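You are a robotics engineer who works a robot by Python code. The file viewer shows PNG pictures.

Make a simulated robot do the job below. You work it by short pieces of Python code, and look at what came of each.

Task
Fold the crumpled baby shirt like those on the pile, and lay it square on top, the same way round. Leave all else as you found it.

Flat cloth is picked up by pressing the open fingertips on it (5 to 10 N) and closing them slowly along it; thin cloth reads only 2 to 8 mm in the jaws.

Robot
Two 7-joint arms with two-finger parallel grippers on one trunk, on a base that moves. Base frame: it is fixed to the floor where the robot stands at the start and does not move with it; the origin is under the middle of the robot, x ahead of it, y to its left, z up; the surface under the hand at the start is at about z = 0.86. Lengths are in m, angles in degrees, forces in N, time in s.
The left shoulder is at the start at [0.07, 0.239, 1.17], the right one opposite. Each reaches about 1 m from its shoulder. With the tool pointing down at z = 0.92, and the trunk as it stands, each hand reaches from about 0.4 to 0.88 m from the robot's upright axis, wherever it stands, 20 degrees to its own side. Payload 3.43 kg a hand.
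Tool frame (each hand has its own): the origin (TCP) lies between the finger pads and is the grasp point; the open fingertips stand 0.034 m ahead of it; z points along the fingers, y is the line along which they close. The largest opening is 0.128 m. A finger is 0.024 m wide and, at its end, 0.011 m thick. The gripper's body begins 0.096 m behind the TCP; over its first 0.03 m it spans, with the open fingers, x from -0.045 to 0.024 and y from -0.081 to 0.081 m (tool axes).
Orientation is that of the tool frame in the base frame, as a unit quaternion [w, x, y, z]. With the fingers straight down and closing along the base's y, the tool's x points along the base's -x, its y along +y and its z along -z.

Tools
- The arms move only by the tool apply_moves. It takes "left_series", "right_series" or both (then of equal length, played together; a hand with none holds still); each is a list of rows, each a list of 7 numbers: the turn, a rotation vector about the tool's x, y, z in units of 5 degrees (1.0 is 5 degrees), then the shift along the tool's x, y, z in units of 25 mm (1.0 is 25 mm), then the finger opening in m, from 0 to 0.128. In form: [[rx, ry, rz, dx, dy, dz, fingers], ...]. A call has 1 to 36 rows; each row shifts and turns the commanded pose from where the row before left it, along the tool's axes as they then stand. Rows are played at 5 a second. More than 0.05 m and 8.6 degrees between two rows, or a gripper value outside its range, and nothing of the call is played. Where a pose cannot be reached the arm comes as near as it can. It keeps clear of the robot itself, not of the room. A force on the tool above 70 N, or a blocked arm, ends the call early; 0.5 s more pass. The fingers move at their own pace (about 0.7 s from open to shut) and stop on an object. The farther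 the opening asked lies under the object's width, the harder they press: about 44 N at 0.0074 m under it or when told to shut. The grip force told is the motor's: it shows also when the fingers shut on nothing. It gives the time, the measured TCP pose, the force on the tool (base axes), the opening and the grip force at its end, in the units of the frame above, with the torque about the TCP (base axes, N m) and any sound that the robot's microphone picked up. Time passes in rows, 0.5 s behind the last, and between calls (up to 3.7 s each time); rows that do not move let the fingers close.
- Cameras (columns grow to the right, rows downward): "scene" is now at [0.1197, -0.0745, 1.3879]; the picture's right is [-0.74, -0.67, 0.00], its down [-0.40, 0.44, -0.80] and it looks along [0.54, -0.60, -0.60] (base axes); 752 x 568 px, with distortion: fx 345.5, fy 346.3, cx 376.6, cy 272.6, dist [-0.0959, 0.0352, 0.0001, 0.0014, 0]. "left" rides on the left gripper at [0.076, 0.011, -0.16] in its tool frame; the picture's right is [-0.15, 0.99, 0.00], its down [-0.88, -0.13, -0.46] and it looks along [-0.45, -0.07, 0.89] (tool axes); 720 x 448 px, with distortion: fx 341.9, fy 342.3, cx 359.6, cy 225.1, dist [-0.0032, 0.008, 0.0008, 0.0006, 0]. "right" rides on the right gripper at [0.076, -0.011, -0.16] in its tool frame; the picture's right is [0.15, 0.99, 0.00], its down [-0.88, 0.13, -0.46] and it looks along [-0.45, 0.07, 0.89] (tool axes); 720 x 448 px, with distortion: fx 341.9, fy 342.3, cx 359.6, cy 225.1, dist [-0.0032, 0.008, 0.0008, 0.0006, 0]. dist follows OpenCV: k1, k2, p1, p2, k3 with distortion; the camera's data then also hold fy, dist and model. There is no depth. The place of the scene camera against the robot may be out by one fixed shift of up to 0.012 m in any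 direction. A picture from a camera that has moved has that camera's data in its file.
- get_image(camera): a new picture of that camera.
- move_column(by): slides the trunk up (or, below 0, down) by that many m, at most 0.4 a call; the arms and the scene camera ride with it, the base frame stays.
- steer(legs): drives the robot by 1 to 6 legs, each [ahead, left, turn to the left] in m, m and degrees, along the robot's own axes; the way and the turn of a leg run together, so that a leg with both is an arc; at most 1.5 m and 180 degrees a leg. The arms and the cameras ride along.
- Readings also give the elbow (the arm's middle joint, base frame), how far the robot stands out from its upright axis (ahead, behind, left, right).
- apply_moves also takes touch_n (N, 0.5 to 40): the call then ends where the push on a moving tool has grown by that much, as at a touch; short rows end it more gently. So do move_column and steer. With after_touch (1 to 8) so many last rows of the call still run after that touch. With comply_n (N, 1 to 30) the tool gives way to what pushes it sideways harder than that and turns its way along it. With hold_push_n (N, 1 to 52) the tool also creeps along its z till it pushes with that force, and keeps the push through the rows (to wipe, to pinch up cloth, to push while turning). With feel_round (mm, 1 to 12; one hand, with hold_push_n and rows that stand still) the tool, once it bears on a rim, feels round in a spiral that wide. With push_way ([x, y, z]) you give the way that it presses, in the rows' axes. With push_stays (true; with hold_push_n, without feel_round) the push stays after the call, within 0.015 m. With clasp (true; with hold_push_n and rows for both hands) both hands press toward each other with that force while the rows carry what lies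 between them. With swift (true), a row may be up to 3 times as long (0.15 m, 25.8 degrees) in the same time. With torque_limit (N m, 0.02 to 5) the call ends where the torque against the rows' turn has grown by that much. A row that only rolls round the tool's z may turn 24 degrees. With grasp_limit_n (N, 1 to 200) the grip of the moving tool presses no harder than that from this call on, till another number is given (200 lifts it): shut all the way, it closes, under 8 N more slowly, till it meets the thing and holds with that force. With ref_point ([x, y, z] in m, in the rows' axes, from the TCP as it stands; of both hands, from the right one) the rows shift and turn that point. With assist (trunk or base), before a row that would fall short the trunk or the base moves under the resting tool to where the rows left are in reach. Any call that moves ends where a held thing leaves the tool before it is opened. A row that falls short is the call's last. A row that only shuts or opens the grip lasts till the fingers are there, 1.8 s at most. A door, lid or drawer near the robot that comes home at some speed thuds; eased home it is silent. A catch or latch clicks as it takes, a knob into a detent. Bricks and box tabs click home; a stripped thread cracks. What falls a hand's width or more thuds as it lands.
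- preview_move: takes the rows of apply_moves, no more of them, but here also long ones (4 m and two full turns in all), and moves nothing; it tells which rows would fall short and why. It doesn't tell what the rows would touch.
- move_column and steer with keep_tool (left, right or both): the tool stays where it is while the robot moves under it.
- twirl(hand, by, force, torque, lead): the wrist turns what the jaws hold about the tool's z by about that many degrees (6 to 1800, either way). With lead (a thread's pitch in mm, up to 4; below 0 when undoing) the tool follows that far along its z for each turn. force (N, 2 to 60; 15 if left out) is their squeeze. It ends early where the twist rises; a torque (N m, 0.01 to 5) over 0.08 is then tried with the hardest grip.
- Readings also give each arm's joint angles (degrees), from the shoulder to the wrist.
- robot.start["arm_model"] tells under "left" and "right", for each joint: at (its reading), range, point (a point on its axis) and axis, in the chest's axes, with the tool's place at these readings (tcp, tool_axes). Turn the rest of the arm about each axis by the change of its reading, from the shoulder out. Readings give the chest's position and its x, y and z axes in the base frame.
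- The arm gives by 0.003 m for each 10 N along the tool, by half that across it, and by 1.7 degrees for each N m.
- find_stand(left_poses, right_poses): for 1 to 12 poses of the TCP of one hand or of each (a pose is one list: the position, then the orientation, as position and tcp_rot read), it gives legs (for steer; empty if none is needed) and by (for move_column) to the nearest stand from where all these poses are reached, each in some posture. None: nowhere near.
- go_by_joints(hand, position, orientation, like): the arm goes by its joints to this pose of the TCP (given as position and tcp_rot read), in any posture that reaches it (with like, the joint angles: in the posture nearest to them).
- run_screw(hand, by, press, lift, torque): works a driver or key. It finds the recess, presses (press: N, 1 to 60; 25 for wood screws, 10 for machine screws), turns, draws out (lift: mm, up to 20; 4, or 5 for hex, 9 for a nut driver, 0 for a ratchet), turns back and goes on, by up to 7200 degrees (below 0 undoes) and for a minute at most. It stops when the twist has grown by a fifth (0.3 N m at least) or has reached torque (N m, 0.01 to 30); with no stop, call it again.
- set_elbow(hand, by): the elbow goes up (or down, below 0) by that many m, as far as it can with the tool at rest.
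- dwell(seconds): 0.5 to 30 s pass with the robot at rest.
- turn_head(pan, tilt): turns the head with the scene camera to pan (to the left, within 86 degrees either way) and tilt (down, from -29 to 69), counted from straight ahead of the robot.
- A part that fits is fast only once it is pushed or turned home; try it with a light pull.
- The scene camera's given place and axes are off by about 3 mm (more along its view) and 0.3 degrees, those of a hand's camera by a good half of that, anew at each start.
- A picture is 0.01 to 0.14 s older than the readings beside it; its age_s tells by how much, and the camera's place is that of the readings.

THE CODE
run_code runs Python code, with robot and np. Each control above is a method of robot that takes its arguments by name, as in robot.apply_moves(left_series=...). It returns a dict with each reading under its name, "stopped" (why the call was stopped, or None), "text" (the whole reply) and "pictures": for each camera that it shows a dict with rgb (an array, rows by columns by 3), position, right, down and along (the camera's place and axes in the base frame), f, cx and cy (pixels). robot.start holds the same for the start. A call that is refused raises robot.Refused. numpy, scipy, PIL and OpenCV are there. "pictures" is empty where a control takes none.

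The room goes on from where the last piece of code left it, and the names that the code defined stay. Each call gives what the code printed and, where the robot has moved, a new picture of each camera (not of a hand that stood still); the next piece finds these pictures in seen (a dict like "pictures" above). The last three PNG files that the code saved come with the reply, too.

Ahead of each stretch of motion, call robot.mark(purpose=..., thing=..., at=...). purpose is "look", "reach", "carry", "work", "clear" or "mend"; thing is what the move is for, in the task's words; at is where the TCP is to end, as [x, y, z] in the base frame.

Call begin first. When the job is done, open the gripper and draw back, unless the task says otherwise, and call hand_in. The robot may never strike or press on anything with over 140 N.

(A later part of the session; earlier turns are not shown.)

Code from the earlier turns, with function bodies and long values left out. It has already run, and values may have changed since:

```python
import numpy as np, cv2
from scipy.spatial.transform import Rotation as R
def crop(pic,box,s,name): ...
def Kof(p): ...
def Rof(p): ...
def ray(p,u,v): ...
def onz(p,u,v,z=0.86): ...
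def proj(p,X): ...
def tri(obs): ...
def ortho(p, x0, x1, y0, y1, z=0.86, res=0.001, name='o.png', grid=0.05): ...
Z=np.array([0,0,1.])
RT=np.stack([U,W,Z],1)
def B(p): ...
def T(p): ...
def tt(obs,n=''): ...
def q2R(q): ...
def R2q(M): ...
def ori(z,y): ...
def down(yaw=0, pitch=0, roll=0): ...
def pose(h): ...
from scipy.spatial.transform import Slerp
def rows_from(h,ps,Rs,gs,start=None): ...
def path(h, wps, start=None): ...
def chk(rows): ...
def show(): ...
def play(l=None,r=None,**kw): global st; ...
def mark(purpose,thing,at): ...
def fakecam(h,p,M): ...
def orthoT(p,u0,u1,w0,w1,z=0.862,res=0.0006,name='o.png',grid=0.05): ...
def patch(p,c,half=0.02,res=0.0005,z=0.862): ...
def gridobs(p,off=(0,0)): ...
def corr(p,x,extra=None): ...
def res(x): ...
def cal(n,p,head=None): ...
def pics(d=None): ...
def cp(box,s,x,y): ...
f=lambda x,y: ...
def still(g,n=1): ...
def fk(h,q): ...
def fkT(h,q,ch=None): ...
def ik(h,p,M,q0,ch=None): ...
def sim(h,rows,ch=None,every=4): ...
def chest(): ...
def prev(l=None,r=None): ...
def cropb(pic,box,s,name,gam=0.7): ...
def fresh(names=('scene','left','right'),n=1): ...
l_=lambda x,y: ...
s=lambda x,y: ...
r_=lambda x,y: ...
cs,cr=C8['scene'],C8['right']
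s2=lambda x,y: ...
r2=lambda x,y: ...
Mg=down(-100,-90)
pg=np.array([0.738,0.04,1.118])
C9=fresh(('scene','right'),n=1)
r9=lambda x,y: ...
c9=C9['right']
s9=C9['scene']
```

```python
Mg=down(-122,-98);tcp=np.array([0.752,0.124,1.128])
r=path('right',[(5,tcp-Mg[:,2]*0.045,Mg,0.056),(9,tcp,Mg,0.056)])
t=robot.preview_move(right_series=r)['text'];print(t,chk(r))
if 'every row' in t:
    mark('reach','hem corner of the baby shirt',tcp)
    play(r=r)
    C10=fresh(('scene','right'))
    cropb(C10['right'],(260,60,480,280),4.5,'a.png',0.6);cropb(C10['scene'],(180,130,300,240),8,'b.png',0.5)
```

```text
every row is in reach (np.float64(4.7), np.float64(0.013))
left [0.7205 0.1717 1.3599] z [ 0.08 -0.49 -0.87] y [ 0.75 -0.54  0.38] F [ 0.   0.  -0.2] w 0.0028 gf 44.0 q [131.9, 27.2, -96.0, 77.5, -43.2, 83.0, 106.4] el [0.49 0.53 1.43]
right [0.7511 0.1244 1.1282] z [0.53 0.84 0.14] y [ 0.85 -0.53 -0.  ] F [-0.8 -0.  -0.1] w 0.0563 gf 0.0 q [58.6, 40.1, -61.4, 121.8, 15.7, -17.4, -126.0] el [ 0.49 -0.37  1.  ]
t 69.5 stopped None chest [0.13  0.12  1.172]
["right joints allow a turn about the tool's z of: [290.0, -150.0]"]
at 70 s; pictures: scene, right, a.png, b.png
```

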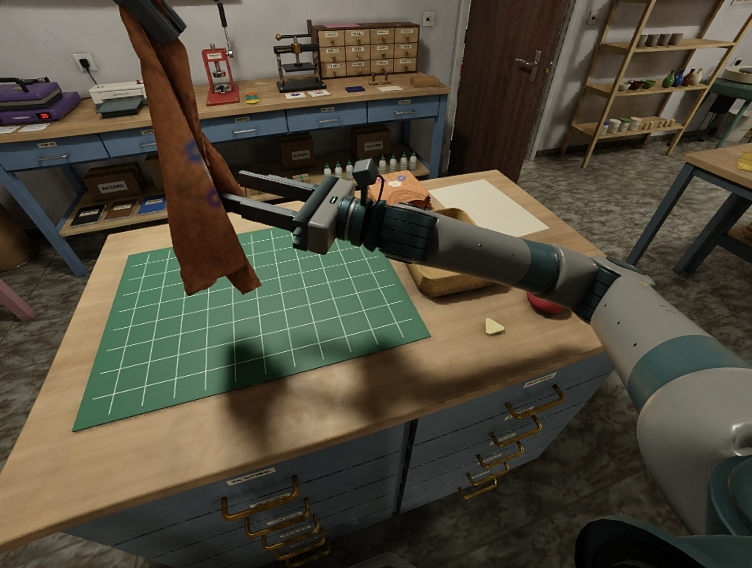

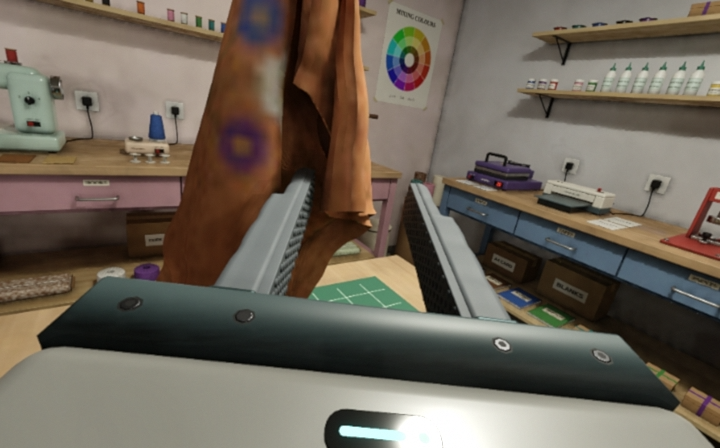

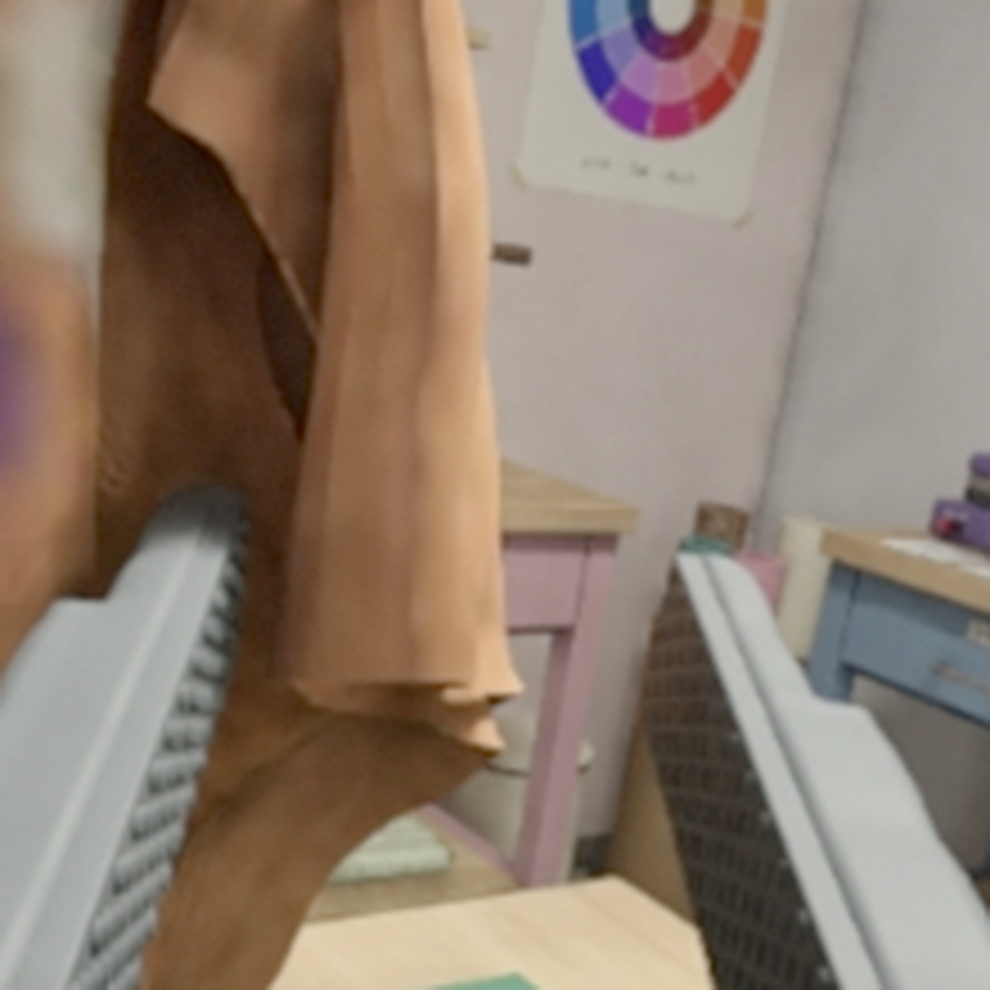

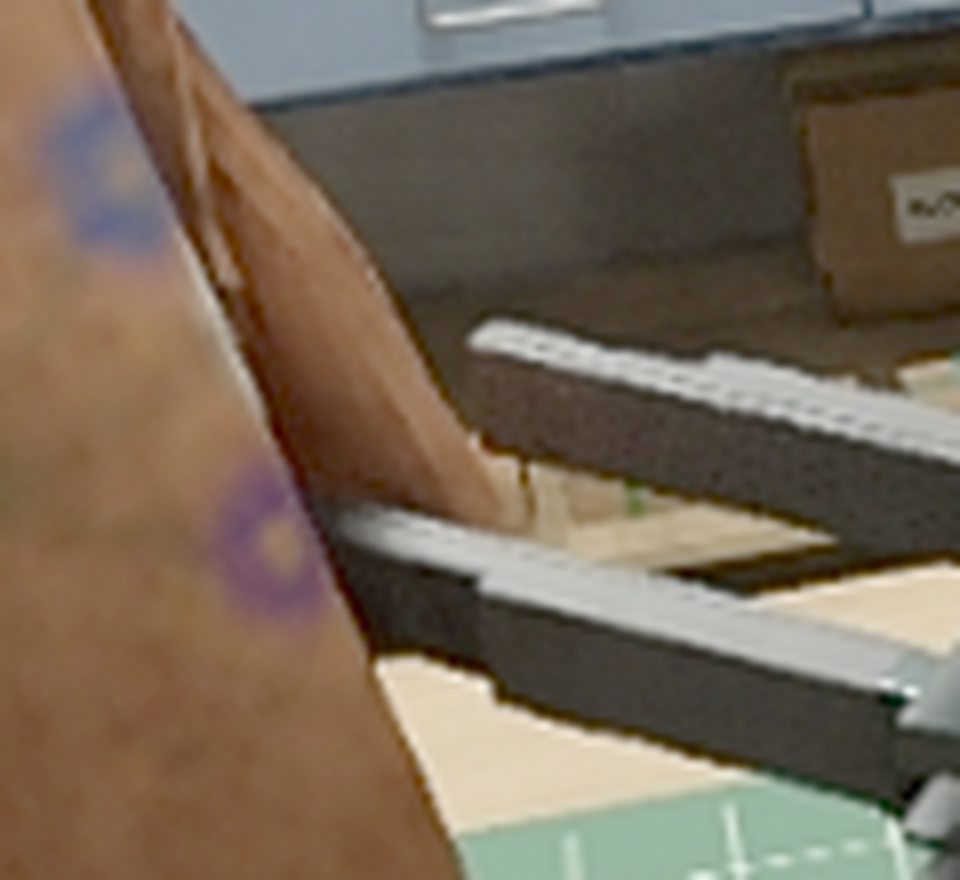

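```python
play(r=still(0.035)+still(0.015)+still(0.0)+still(0.0))
```

```text
left [0.7206 0.1717 1.3599] z [ 0.08 -0.49 -0.87] y [ 0.75 -0.54  0.38] F [-0.4  0.5  0.3] w 0.0028 gf 44.2 q [131.9, 27.2, -96.0, 77.5, -43.3, 83.0, 106.3] el [0.49 0.53 1.43]
right [0.7512 0.1232 1.1275] z [0.53 0.84 0.14] y [ 0.85 -0.53  0.  ] F [-0.4  0.1 -0.2] w 0.0027 gf 43.6 q [58.7, 40.2, -61.6, 121.6, 15.6, -17.1, -126.1] el [ 0.5  -0.38  1.01]
t 72.0 stopped None chest [0.13  0.12  1.172]
["right joints allow a turn about the tool's z of: [290.0, -150.0]"]
at 72 s; pictures: scene, right
```

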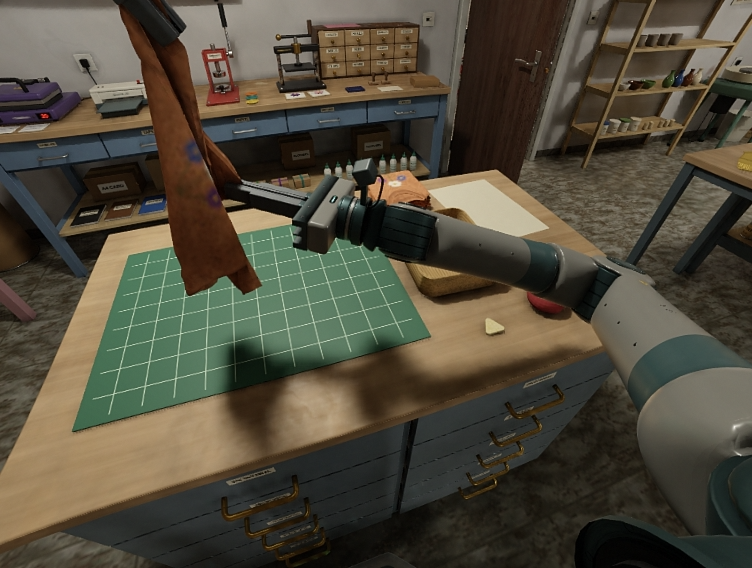

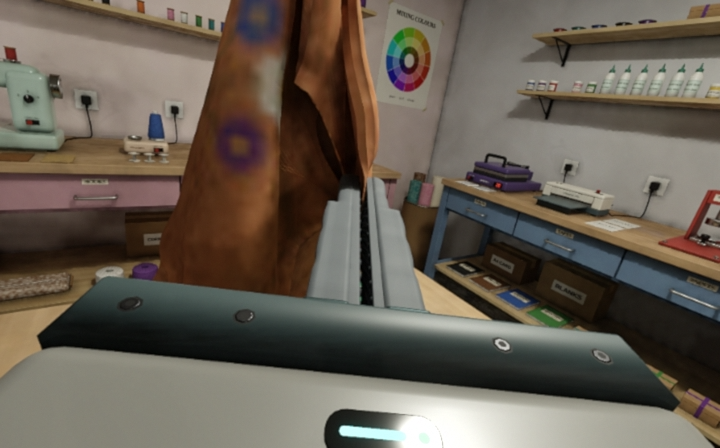

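```python
def tipto(p,M,d=0.022): return np.array(p,float)-M[:,2]*d
Ml=down(92,-10);Mr=down(-90,-20)
l=path('left',[(22,tipto((0.66,0.225,1.30),Ml),Ml,0.0)])
r=path('right',[(9,tipto((0.73,0.08,1.18),down(-108,-65)),down(-108,-65),0.0),(22,tipto((0.66,0.015,1.25),Mr),Mr,0.0)])
def span(l,r,d=0.022):
    out=[];s={h:pose(h) for h in ('left','right')}
    for a,b in zip(l,r):
        for h,row in (('left',a),('right',b)):
            p,M=s[h];s[h]=(p+M@np.array(row[3:6])*.025,M@R.from_rotvec(np.array(row[:3])*5,degrees=True).as_matrix())
        out.append(np.linalg.norm(s['left'][0]+d*s['left'][1][:,2]-s['right'][0]-d*s['right'][1][:,2]))
    return np.round(out,3)
print(span(l,r));prev(l,r);sim('left',l);sim('right',r)
```

```text
[0.209 0.204 0.199 0.195 0.191 0.188 0.185 0.183 0.182 0.182 0.182 0.183
 0.185 0.187 0.19  0.193 0.197 0.2   0.204 0.208 0.212 0.216]
L 22 (np.float64(6.3), np.float64(0.005))
R 22 (np.float64(4.0), np.float64(0.011))
every row is in reach
4 [128.  26. -91.  75. -45.  90.  82.] 0.0 [0.51 0.52 1.42]
8 [125.  26. -87.  75. -47.  96.  59.] 0.0 [0.52 0.52 1.4 ]
12 [123.  26. -83.  77. -49. 101.  37.] 0.0 [0.53 0.52 1.39]
16 [122.  27. -79.  80. -53. 106.  16.] 0.0 [0.53 0.52 1.39]
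20 [120.  27. -75.  84. -57. 109.  -5.] 0.0 [0.53 0.53 1.38]
22 [120.  27. -73.  86. -59. 110. -16.] 0.0 [0.54 0.53 1.37]
4 [  95.   50.  -94.  120.   40.   -8. -128.] 0.0 [ 0.49 -0.42  1.19]
8 [ 136.   39. -139.  116.   42.   15. -112.] 0.0 [ 0.45 -0.37  1.4 ]
12 [ 148.   33. -147.  110.   15.   30.  -81.] 0.0 [ 0.42 -0.33  1.47]
16 [ 153.   28. -147.  104.   -1.   45.  -67.] 0.0 [ 0.39 -0.31  1.5 ]
20 [ 156.   23. -147.   98.   -8.   60.  -63.] 0.0 [ 0.38 -0.27  1.53]
22 [ 158.   20. -147.   95.  -10.   66.  -62.] 0.0 [ 0.37 -0.25  1.54]
at 72 s; pictures: scene
```

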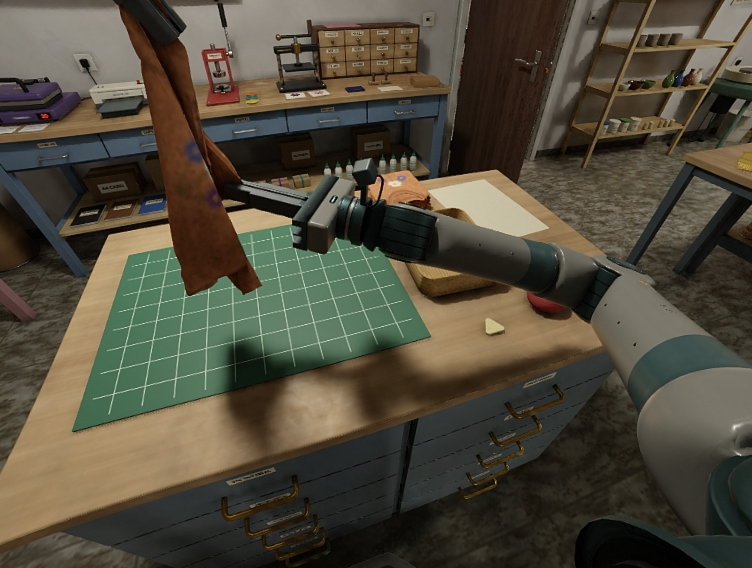

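```python
mark('work','spread the baby shirt',tipto((0.66,0.225,1.30),Ml))
play(l,r)
```

```text
left [0.6596 0.2299 1.3217] z [ 0.   -0.17 -0.98] y [-1.   -0.03  0.  ] F [-0.3  0.1 -0.1] w 0.0028 gf 43.9 q [126.7, 28.8, -84.3, 86.6, -53.2, 104.0, -20.0] el [0.51 0.54 1.4 ]
right [0.6612 0.0066 1.2711] z [ 0.    0.35 -0.94] y [ 1. -0.  0.] F [ 0.  -0.8  0.1] w 0.0026 gf 44.1 q [155.7, 23.7, -140.4, 96.1, -16.9, 67.6, -55.5] el [ 0.38 -0.27  1.52]
t 76.9 stopped None chest [0.129 0.122 1.169]
["left joints allow a turn about the tool's z of: [160.0, -230.0]", "right joints allow a turn about the tool's z of: [230.0, -150.0]"]
at 77 s; pictures: scene, right, left
```

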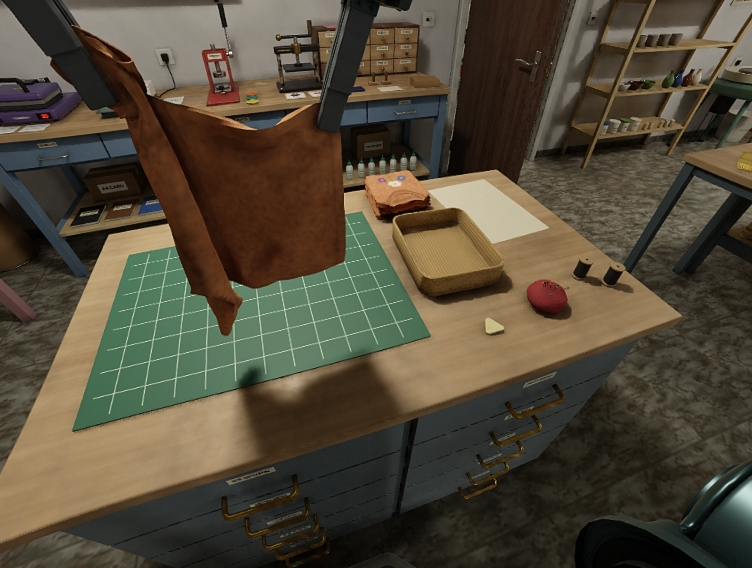

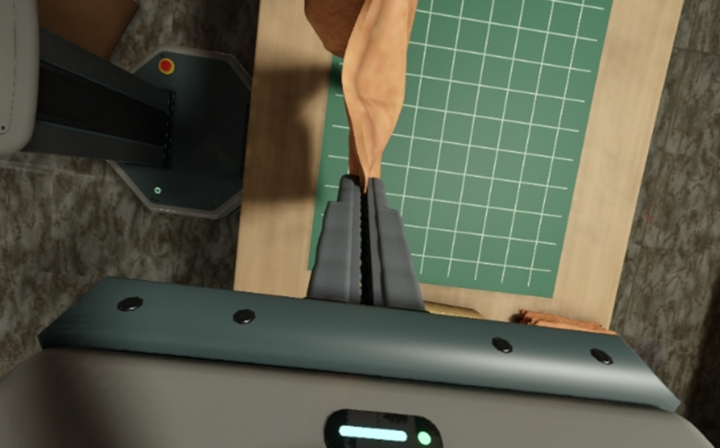

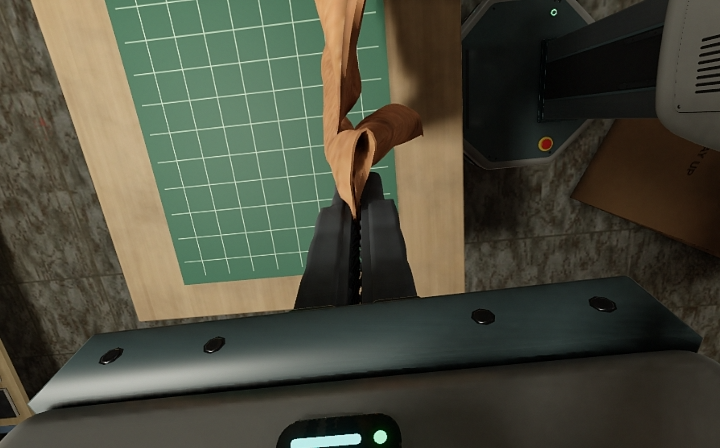

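```python
C11=fresh()
cropb(C11['scene'],(30,0,380,350),3,'a.png',0.55);cropb(C11['left'],(290,0,450,230),4.5,'b.png',0.6);cropb(C11['right'],(280,0,450,210),4.5,'c.png',0.6)
def onu(p,x,y,u):
    d=T(ray(p,x,y));o=T(p['position']);return o+d*(u-o[0])/d[0]
for n,xy in [('hem low',(345,261)),('armpit low',(232,280)),('side mid',(255,289)),('cuff low',(226,336)),('armpit top',(147,95)),('top sag',(250,129)),('hem top',(330,125)),('curl',(192,292))]: print(n,onu(C11['scene'],*xy,0.66).round(3))
```

```text
hem low [0.66  0.003 1.037]
armpit low [0.66  0.167 1.046]
side mid [0.66  0.141 1.02 ]
cuff low [0.66  0.207 0.934]
armpit top [0.66  0.183 1.29 ]
top sag [0.66  0.096 1.246]
hem top [0.66  0.009 1.24 ]
curl [0.66  0.224 1.039]
at 79 s; pictures: a.png, b.png, c.png
```

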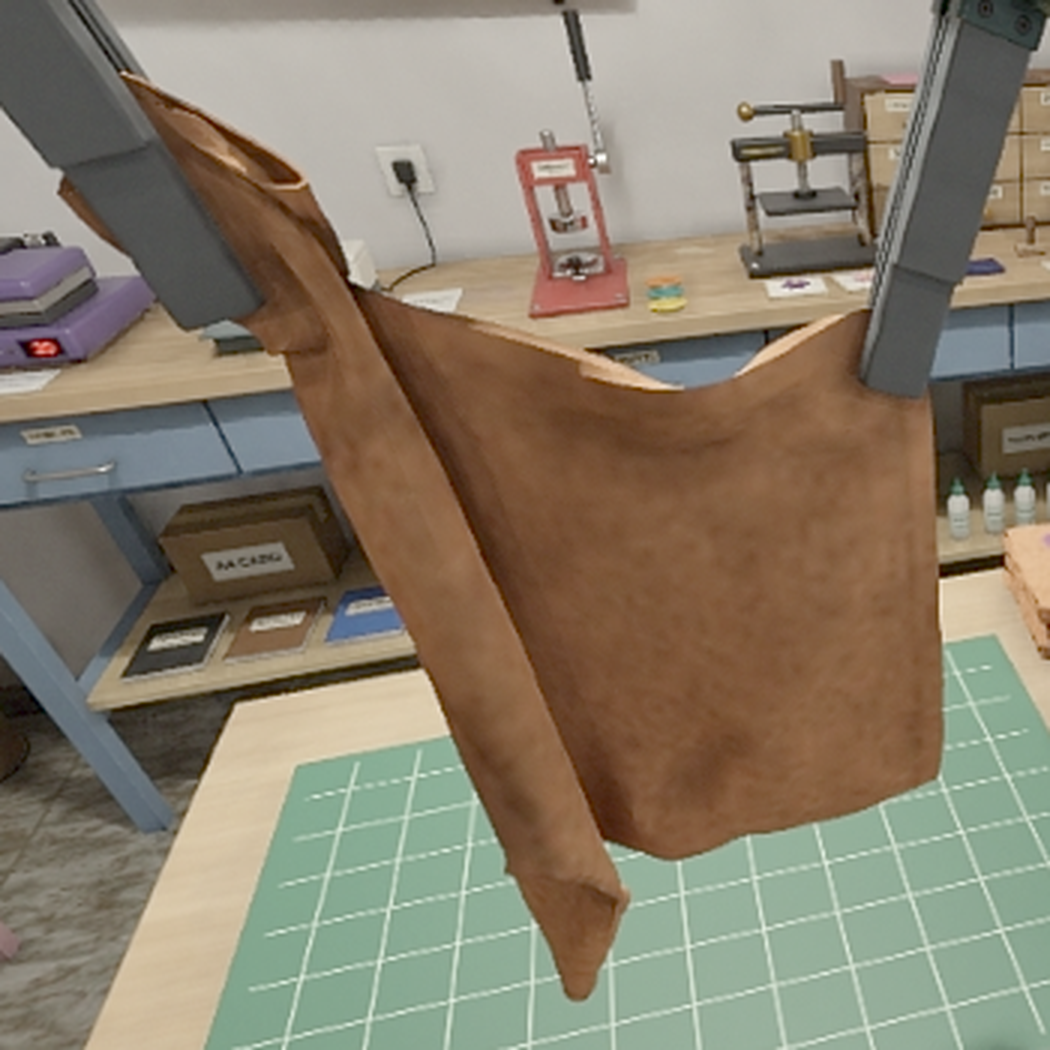

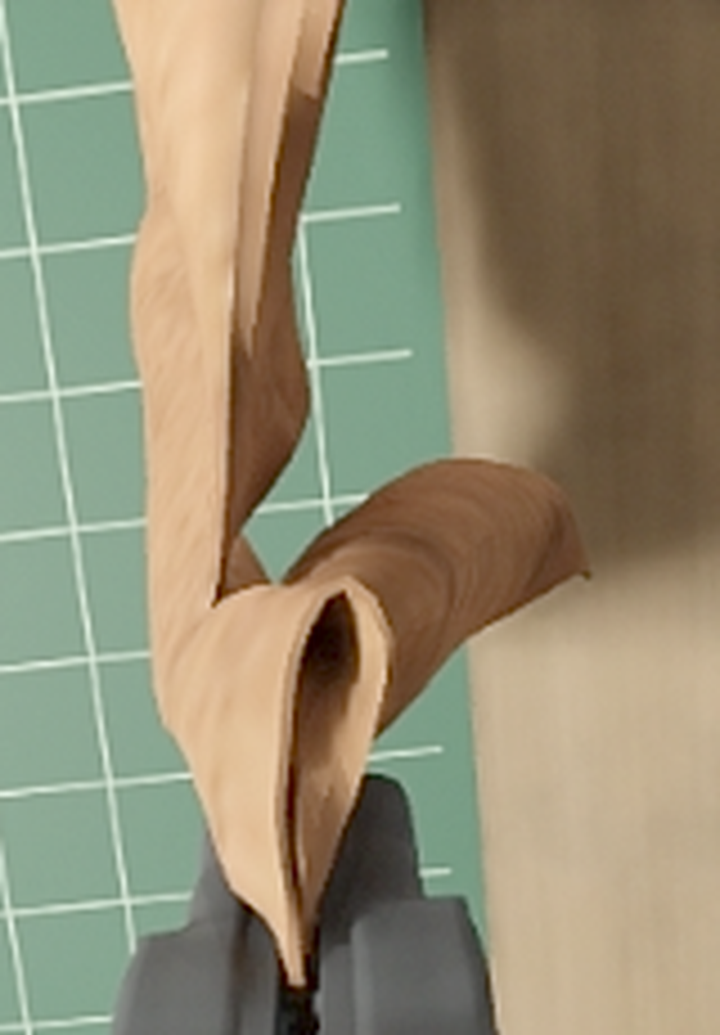

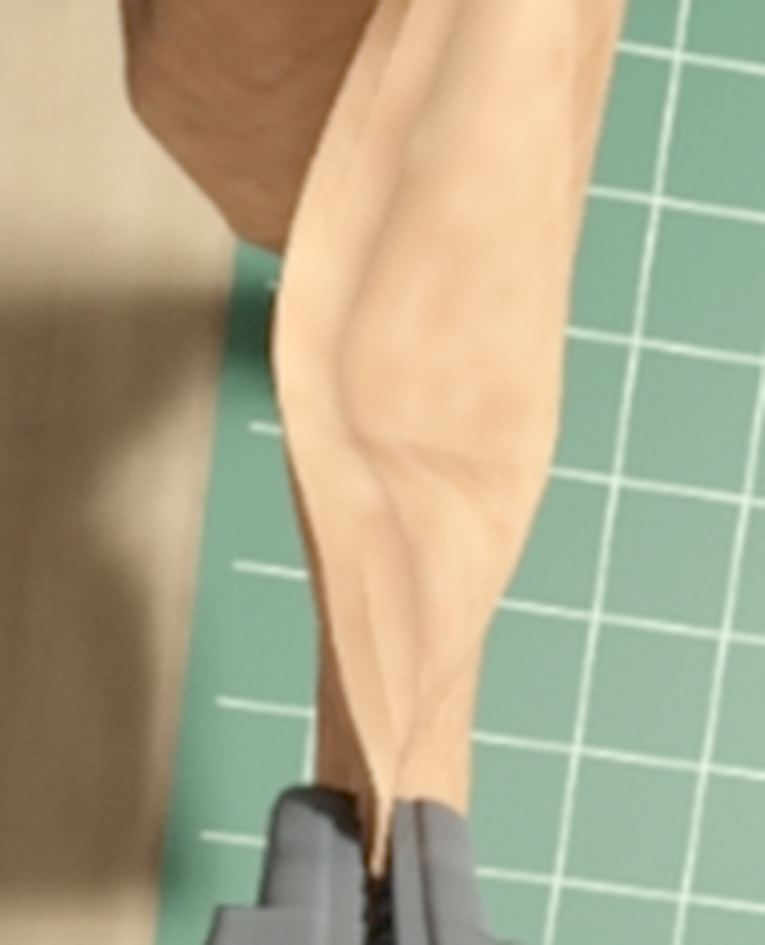

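```python
Ml=down(90,-22);Mr=down(-90,-8)
l=path('left',[(9,tipto((0.575,0.258,1.235),Ml),Ml,0.0)])
r=path('right',[(9,tipto((0.575,0.030,1.235),Mr),Mr,0.0)])
print(span(l,r))
t=robot.preview_move(left_series=l,right_series=r)['text'];print(t)
if 'every row' in t:
    mark('carry','baby shirt',tipto((0.575,0.258,1.235),Ml))
    play(l,r)
```

```text
[0.218 0.218 0.219 0.22  0.222 0.224 0.225 0.227 0.228]
every row is in reach
left [0.5748 0.2659 1.2544] z [-0.   -0.38 -0.92] y [-1. -0.  0.] F [ 0.1 -0.9 -1. ] w 0.0028 gf 44.1 q [121.6, 46.4, -79.5, 112.9, -49.5, 88.6, -13.5] el [0.47 0.65 1.34]
right [0.573  0.0265 1.2562] z [-0.    0.14 -0.99] y [ 1.  0. -0.] F [ 0.2 -0.2  0. ] w 0.0026 gf 43.8 q [156.4, 25.1, -126.3, 108.0, -29.7, 72.8, -34.5] el [ 0.37 -0.28  1.53]
t 82.2 stopped None chest [0.13  0.122 1.169]
["left joints allow a turn about the tool's z of: [170.0, -220.0]", "right joints allow a turn about the tool's z of: [220.0, -170.0]"]
at 82 s; pictures: scene, right, left
```

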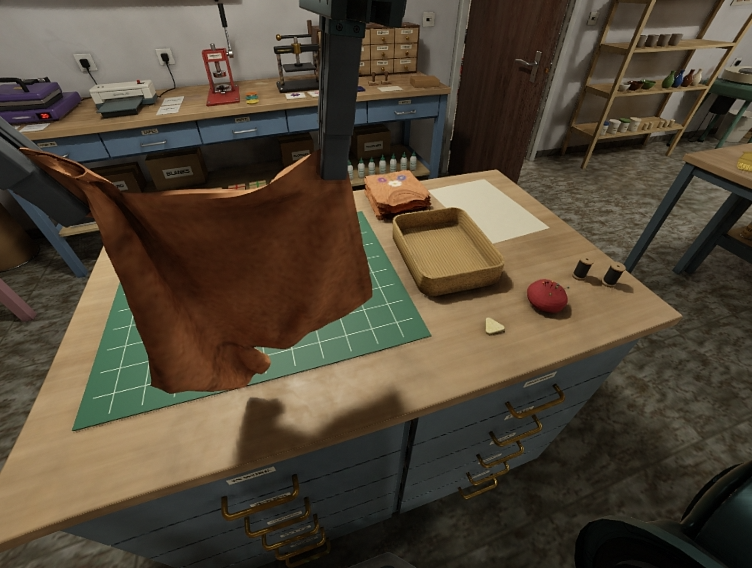

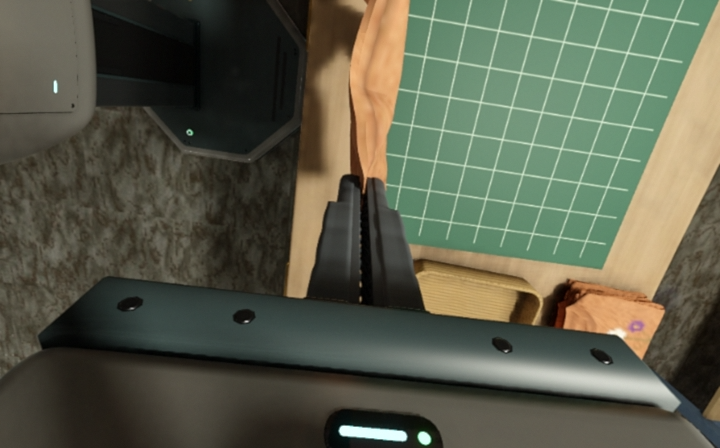

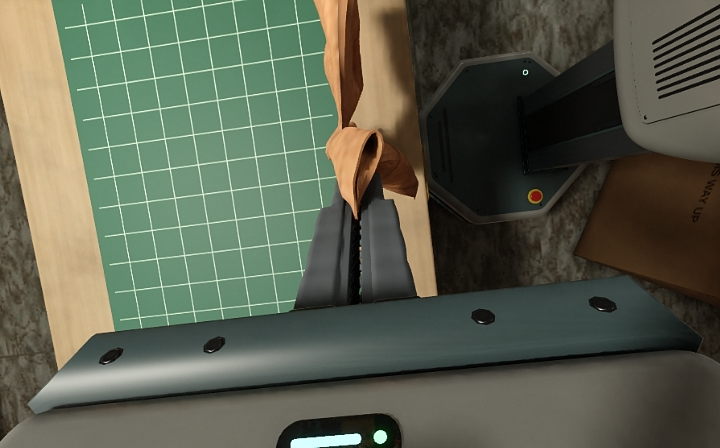

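```python
C12=fresh()
cropb(C12['scene'],(0,110,400,420),2.6,'a.png',0.55);cropb(C12['left'],(290,0,450,230),4.5,'b.png',0.6)
for n,xy in [('hem low',(372,293)),('armpit low',(245,348)),('cuff low',(268,365)),('sh',(152,385)),('bottom',(230,392))]: print(n,onu(C12['scene'],*xy,0.575).round(3))
Ml2=down(90,-22);Mr2=down(-90,-8)
def lay(w,M,uend=0.89):
    return [(4,tipto((0.56,w,1.165),M),M,0.0),(10,tipto((0.66,w,1.07),M),M,0.0),(22,tipto((uend,w,0.89),M),M,0.0)]
l=path('left',lay(0.26,Ml2));r=path('right',lay(0.028,Mr2));prev(l,r)
```

```text
hem low [ 0.575 -0.012  1.045]
armpit low [0.575 0.166 0.997]
cuff low [0.575 0.146 0.947]
sh [0.575 0.297 0.967]
bottom [0.575 0.212 0.905]
L 22 (np.float64(0.1), np.float64(0.027))
R 22 (np.float64(0.1), np.float64(0.027))
every row is in reach
at 84 s; pictures: scene, a.png, b.png
```

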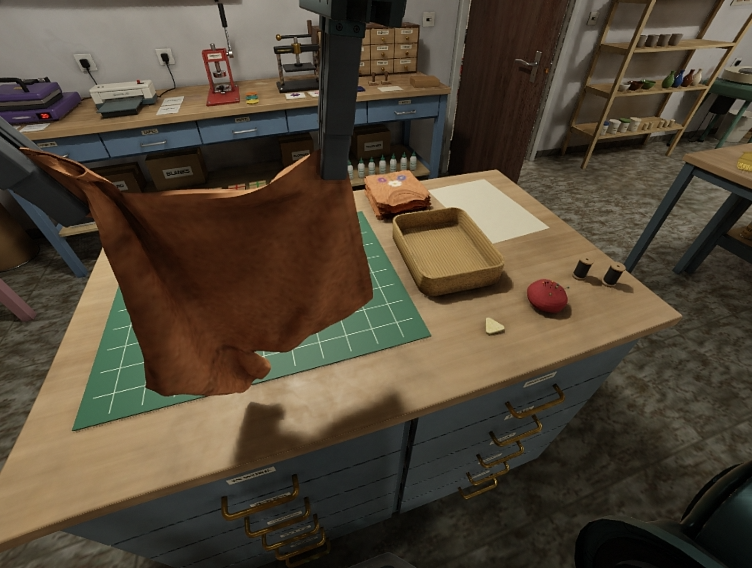

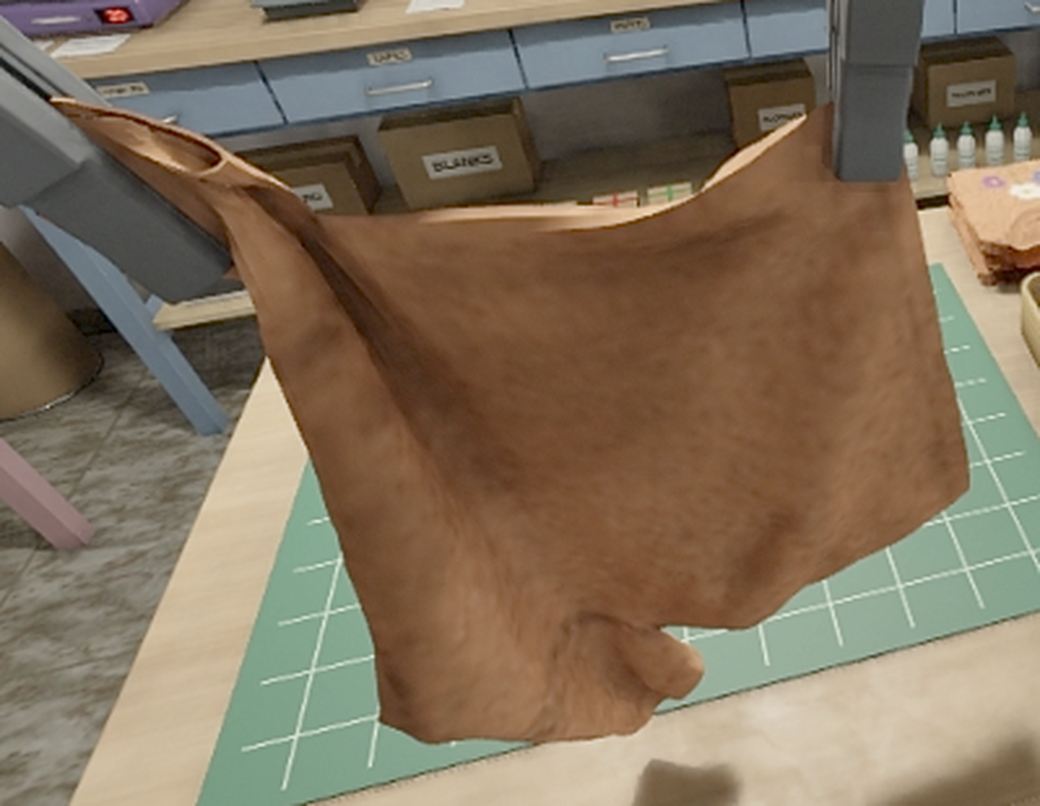

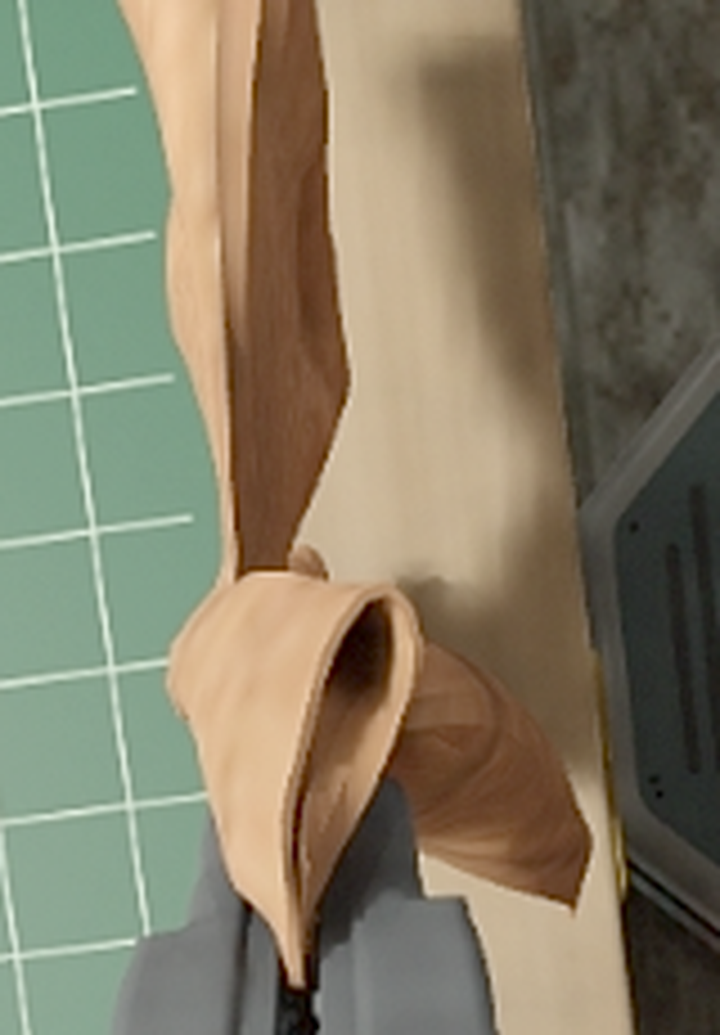

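```python
def lay(w,M,uend=0.90):
    return [(4,tipto((0.572,w,1.17),M),M,0.0),(10,tipto((0.67,w,1.08),M),M,0.0),(23,tipto((uend,w,0.888),M),M,0.0)]
l=path('left',lay(0.26,Ml2));r=path('right',lay(0.028,Mr2))
t=robot.preview_move(left_series=l,right_series=r)['text'];print(t)
if 'every row' in t:
    mark('carry','baby shirt',tipto((0.90,0.26,0.888),Ml2))
    play(l,r)
```

```text
every row is in reach
left [0.9004 0.2683 0.9126] z [ 0.   -0.37 -0.93] y [-1.    0.   -0.01] F [-0.  -0.7 -0.2] w 0.0028 gf 43.7 q [87.9, 25.9, -91.9, 59.4, -71.8, 74.4, -59.5] el [0.6  0.51 1.16]
right [0.9018 0.025  0.91  ] z [ 0.    0.14 -0.99] y [1.   0.   0.01] F [-1.1  0.3  0. ] w 0.0026 gf 44.0 q [101.8, 10.5, -124.9, 54.6, -53.3, 66.7, -57.4] el [ 0.61 -0.17  1.24]
t 89.9 stopped None chest [0.131 0.122 1.168]
["left joints allow a turn about the tool's z of: [110.0, -240.0]", "right joints allow a turn about the tool's z of: [240.0, -120.0]"]
at 90 s; pictures: scene, right, left
```

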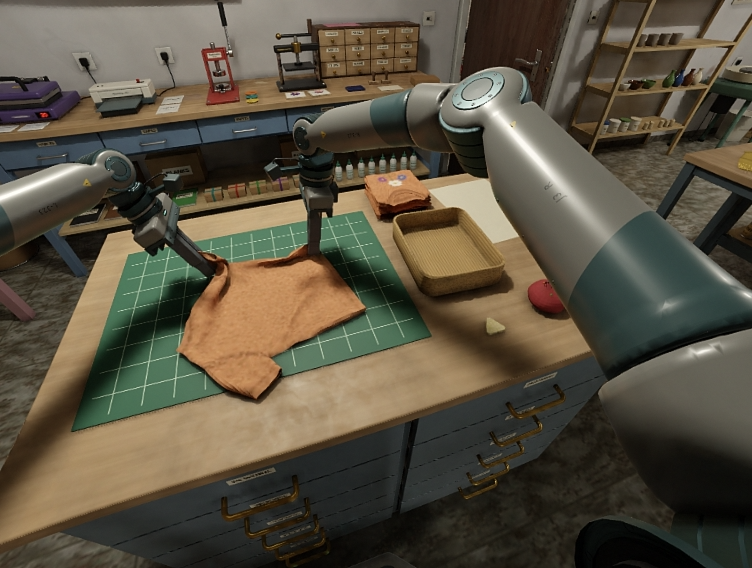

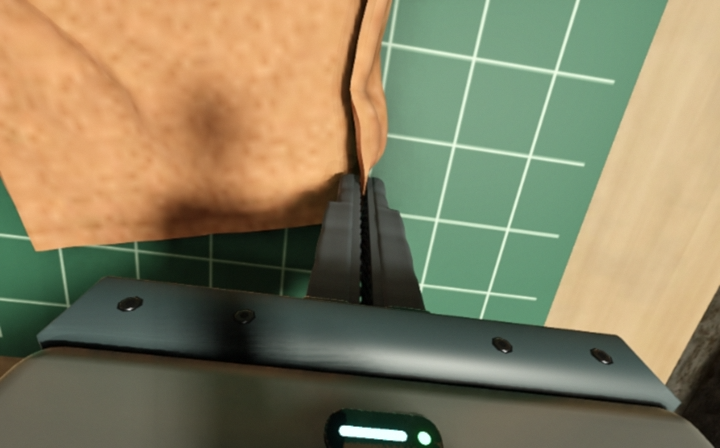

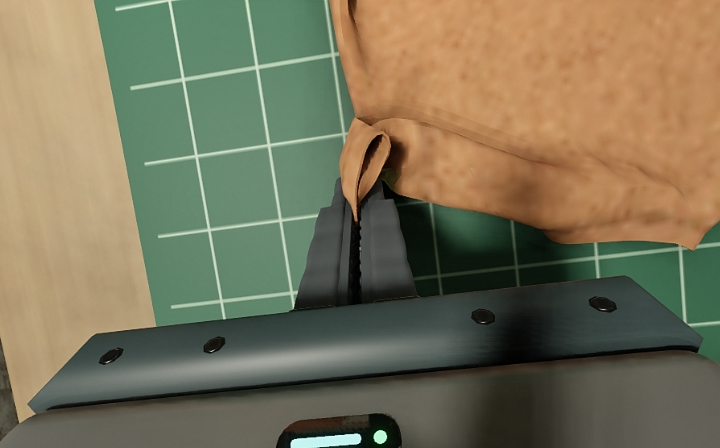

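```python
C13=fresh(n=3)
ZT=0.866
orthoT(C13['scene'],0.52,0.98,-0.08,0.42,z=ZT,res=0.0005,name='a.png')
orthoT(C13['left'],0.52,0.98,-0.08,0.42,z=ZT,res=0.0005,name='b.png')
orthoT(C13['right'],0.52,0.98,-0.08,0.42,z=ZT,res=0.0005,name='c.png')
```

```text
at 90 s; pictures: a.png, b.png, c.png
```

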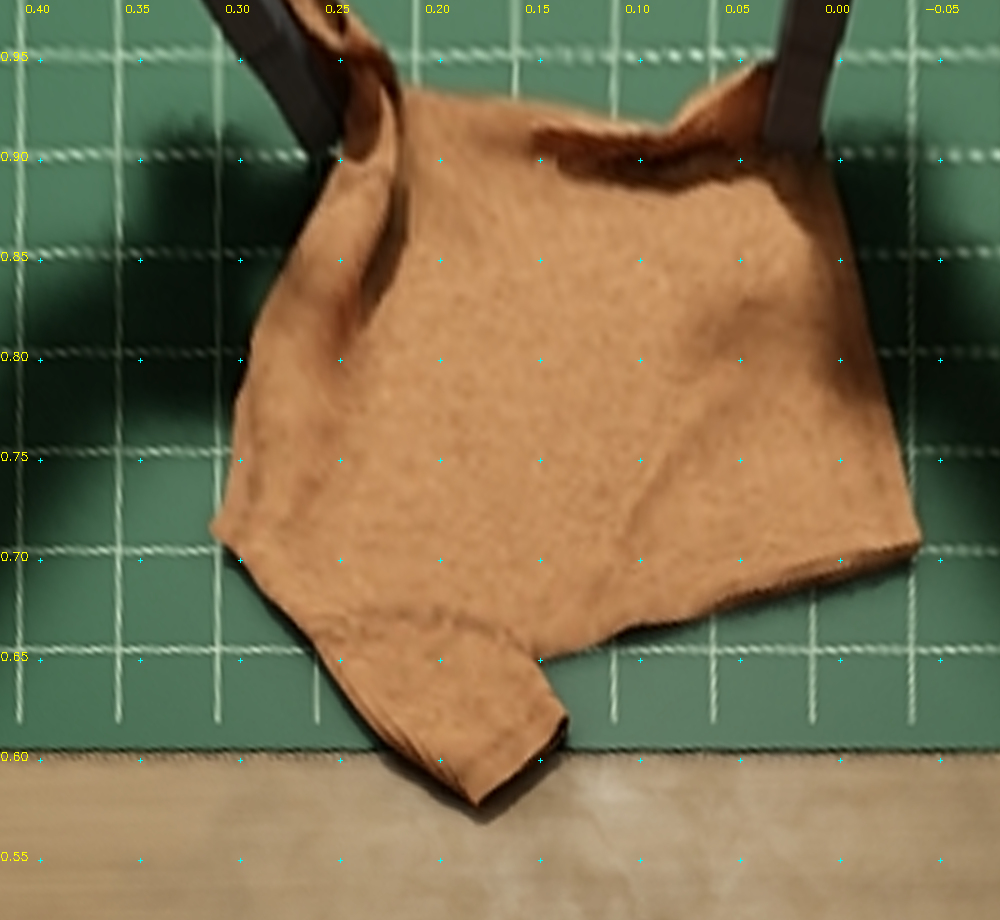

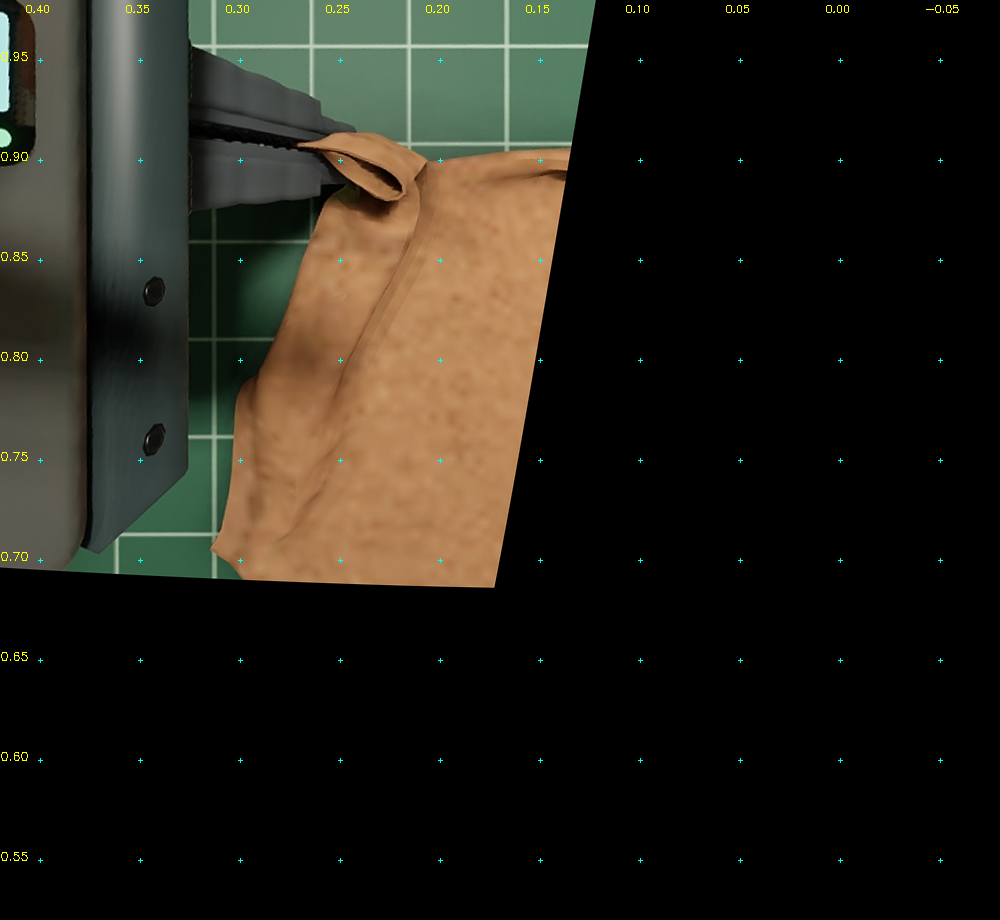

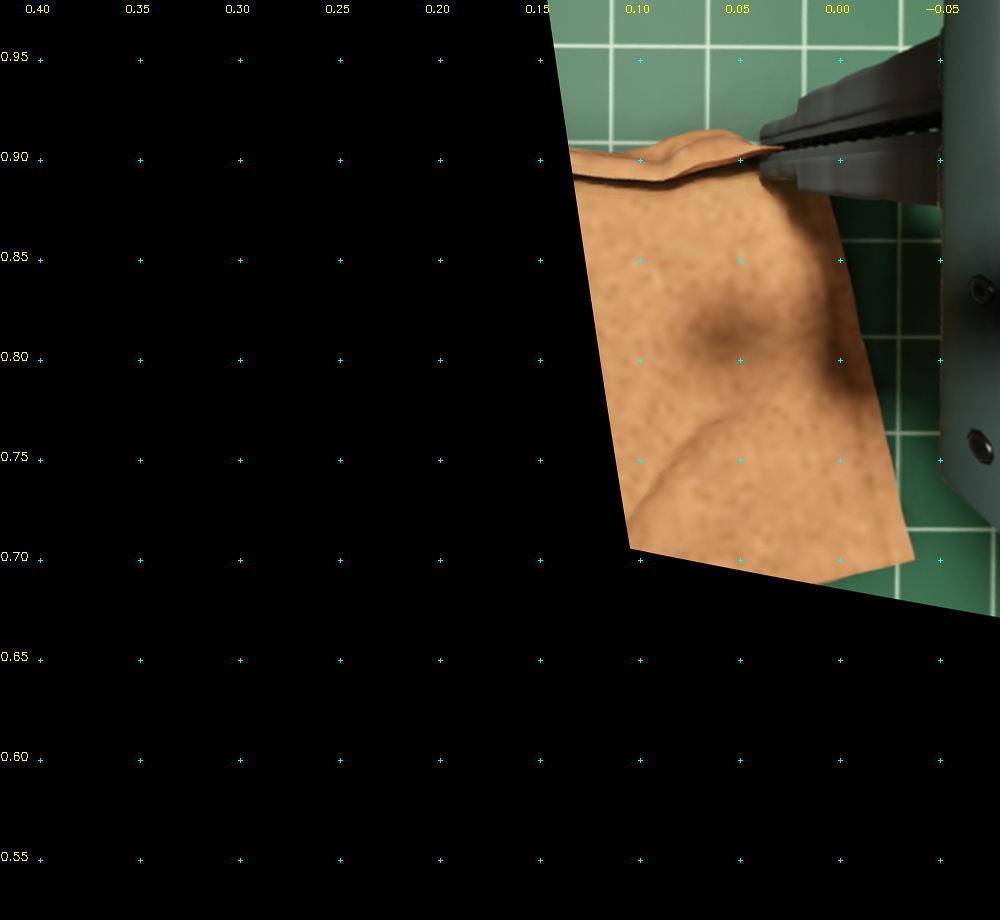

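```python
AS=np.radians(13.4);XH=np.array([np.cos(AS),np.sin(AS),0]);YH=np.array([-np.sin(AS),np.cos(AS),0])
def SH_(x,y,z): return XH*x+YH*y+Z*z
def toS(p): return np.array([p@XH,p@YH,p[2]])
def ft(p,M): return np.array(p,float)-M[:,2]*0.034
def tipof(h):
    p,M=pose(h);return p+M[:,2]*0.034
print(toS(tipof('left')).round(3),toS(tipof('right')).round(3))
def lean(head,tilt,cam):
    # fingers point toward heading head, tilted from straight down; jaws close in that vertical plane; cam: +1 camera on the left
    d=np.array([np.cos(np.radians(head)),np.sin(np.radians(head)),0]);t=np.radians(tilt)
    z=d*np.sin(t)-Z*np.cos(t);y=(d*np.cos(t)+Z*np.sin(t))*cam
    return ori(z,y)
def mid(A,Bm,t=0.5): return Slerp([0,1],R.from_matrix([A,Bm]))(t).as_matrix()
Ml=lean(15,42,-1);Mr=lean(13.4,45,1);L0=pose('left')[1];R0=pose('right')[1]
yr=toS(tipof('right'))[1]
l=path('left',[(5,ft(SH_(0.915,0.058,0.932),mid(L0,Ml,.28)),mid(L0,Ml,.28),0),(9,ft(SH_(0.865,0.064,0.952),mid(L0,Ml,.55)),mid(L0,Ml,.55),0),(13,ft(SH_(0.808,0.066,0.93),mid(L0,Ml,.82)),mid(L0,Ml,.82),0),(17,ft(SH_(0.777,0.066,0.89),Ml),Ml,0)])
r=path('right',[(5,ft(SH_(0.878,yr,0.889),mid(R0,Mr,.28)),mid(R0,Mr,.28),0),(9,ft(SH_(0.866,yr,0.896),mid(R0,Mr,.55)),mid(R0,Mr,.55),0),(13,ft(SH_(0.853,yr,0.894),mid(R0,Mr,.82)),mid(R0,Mr,.82),0),(17,ft(SH_(0.843,yr,0.887),Mr),Mr,0)])
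print(span(l,r,0.034),chk(l),chk(r))
t=robot.preview_move(left_series=l,right_series=r)['text'];print(t)
if 'every row' in t:
    mark('work','fold the far side of the baby shirt',ft(SH_(0.777,0.066,0.89),Ml))
    play(l,r)
```

```text
[0.935 0.04  0.881] [ 0.884 -0.18   0.876]
[0.231 0.235 0.239 0.242 0.245 0.247 0.248 0.249 0.25  0.251 0.251 0.252
 0.253 0.253 0.254 0.254 0.255] (np.float64(3.5), np.float64(0.018)) (np.float64(3.1), np.float64(0.005))
every row is in reach
left [0.7199 0.2378 0.9134] z [ 0.65  0.18 -0.74] y [-0.72 -0.19 -0.67] F [-0.3 -1.   0. ] w 0.0028 gf 44.1 q [96.8, 25.0, -112.3, 126.7, -133.4, 92.7, 32.6] el [0.6  0.51 1.2 ]
right [0.8395 0.0148 0.9123] z [ 0.69  0.16 -0.71] y [0.69 0.16 0.71] F [-0.4 -0.4  0.5] w 0.0026 gf 44.2 q [102.3, 29.6, -121.5, 110.5, -141.1, 53.2, 3.6] el [ 0.57 -0.31  1.23]
t 94.6 stopped None chest [0.131 0.121 1.17 ]
["left joints allow a turn about the tool's z of: [230.0, -170.0]", "right joints allow a turn about the tool's z of: [240.0, -200.0]"]
at 95 s; pictures: scene, right, left
```

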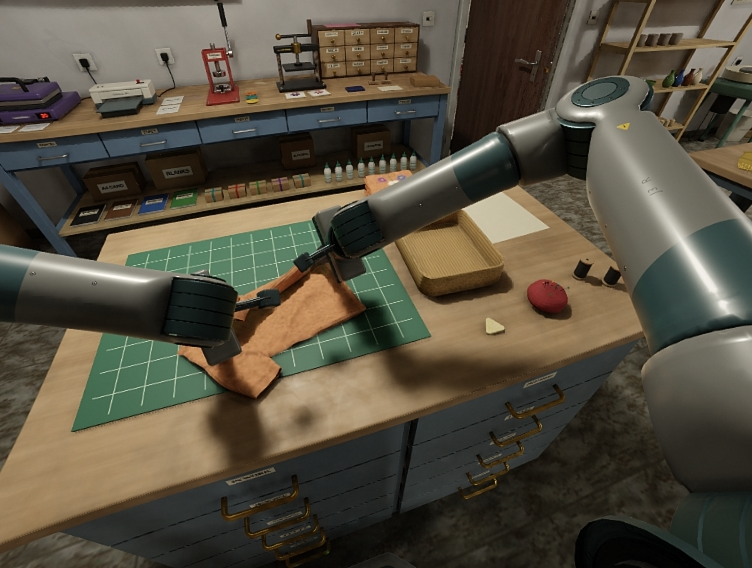

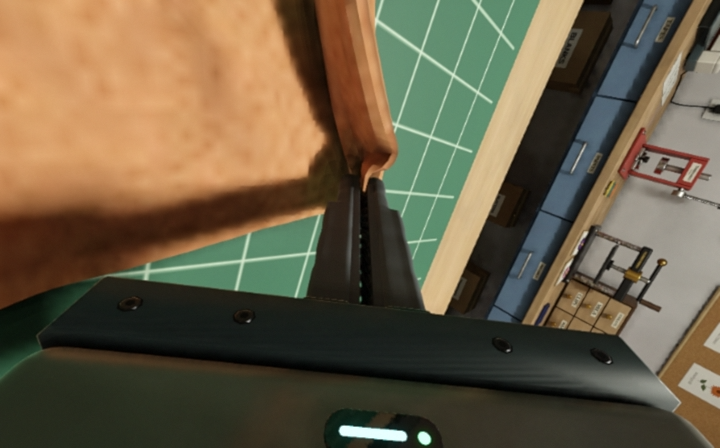

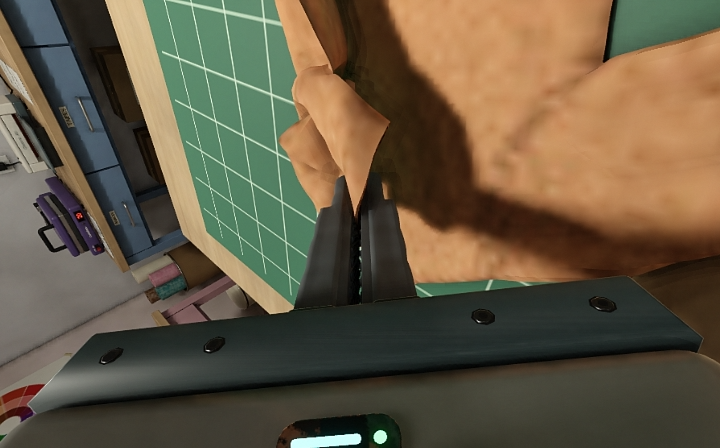

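```python
RS=np.stack([XH,YH,Z],1)
def orthoS(p,x0=0.56,x1=0.98,y0=-0.25,y1=0.22,z=0.868,res=0.0005,name='o.png',grid=0.05):
    q=dict(p)
    for k in ('position','right','down','along'): q[k]=toS(T(p[k]))
    return ortho(q,x0,x1,y0,y1,z,res,name,grid)
C14=fresh(n=2)
orthoS(C14['scene'],name='a.png');orthoS(C14['left'],name='b.png');orthoS(C14['right'],name='c.png')
```

```text
at 95 s; pictures: a.png, b.png, c.png
```

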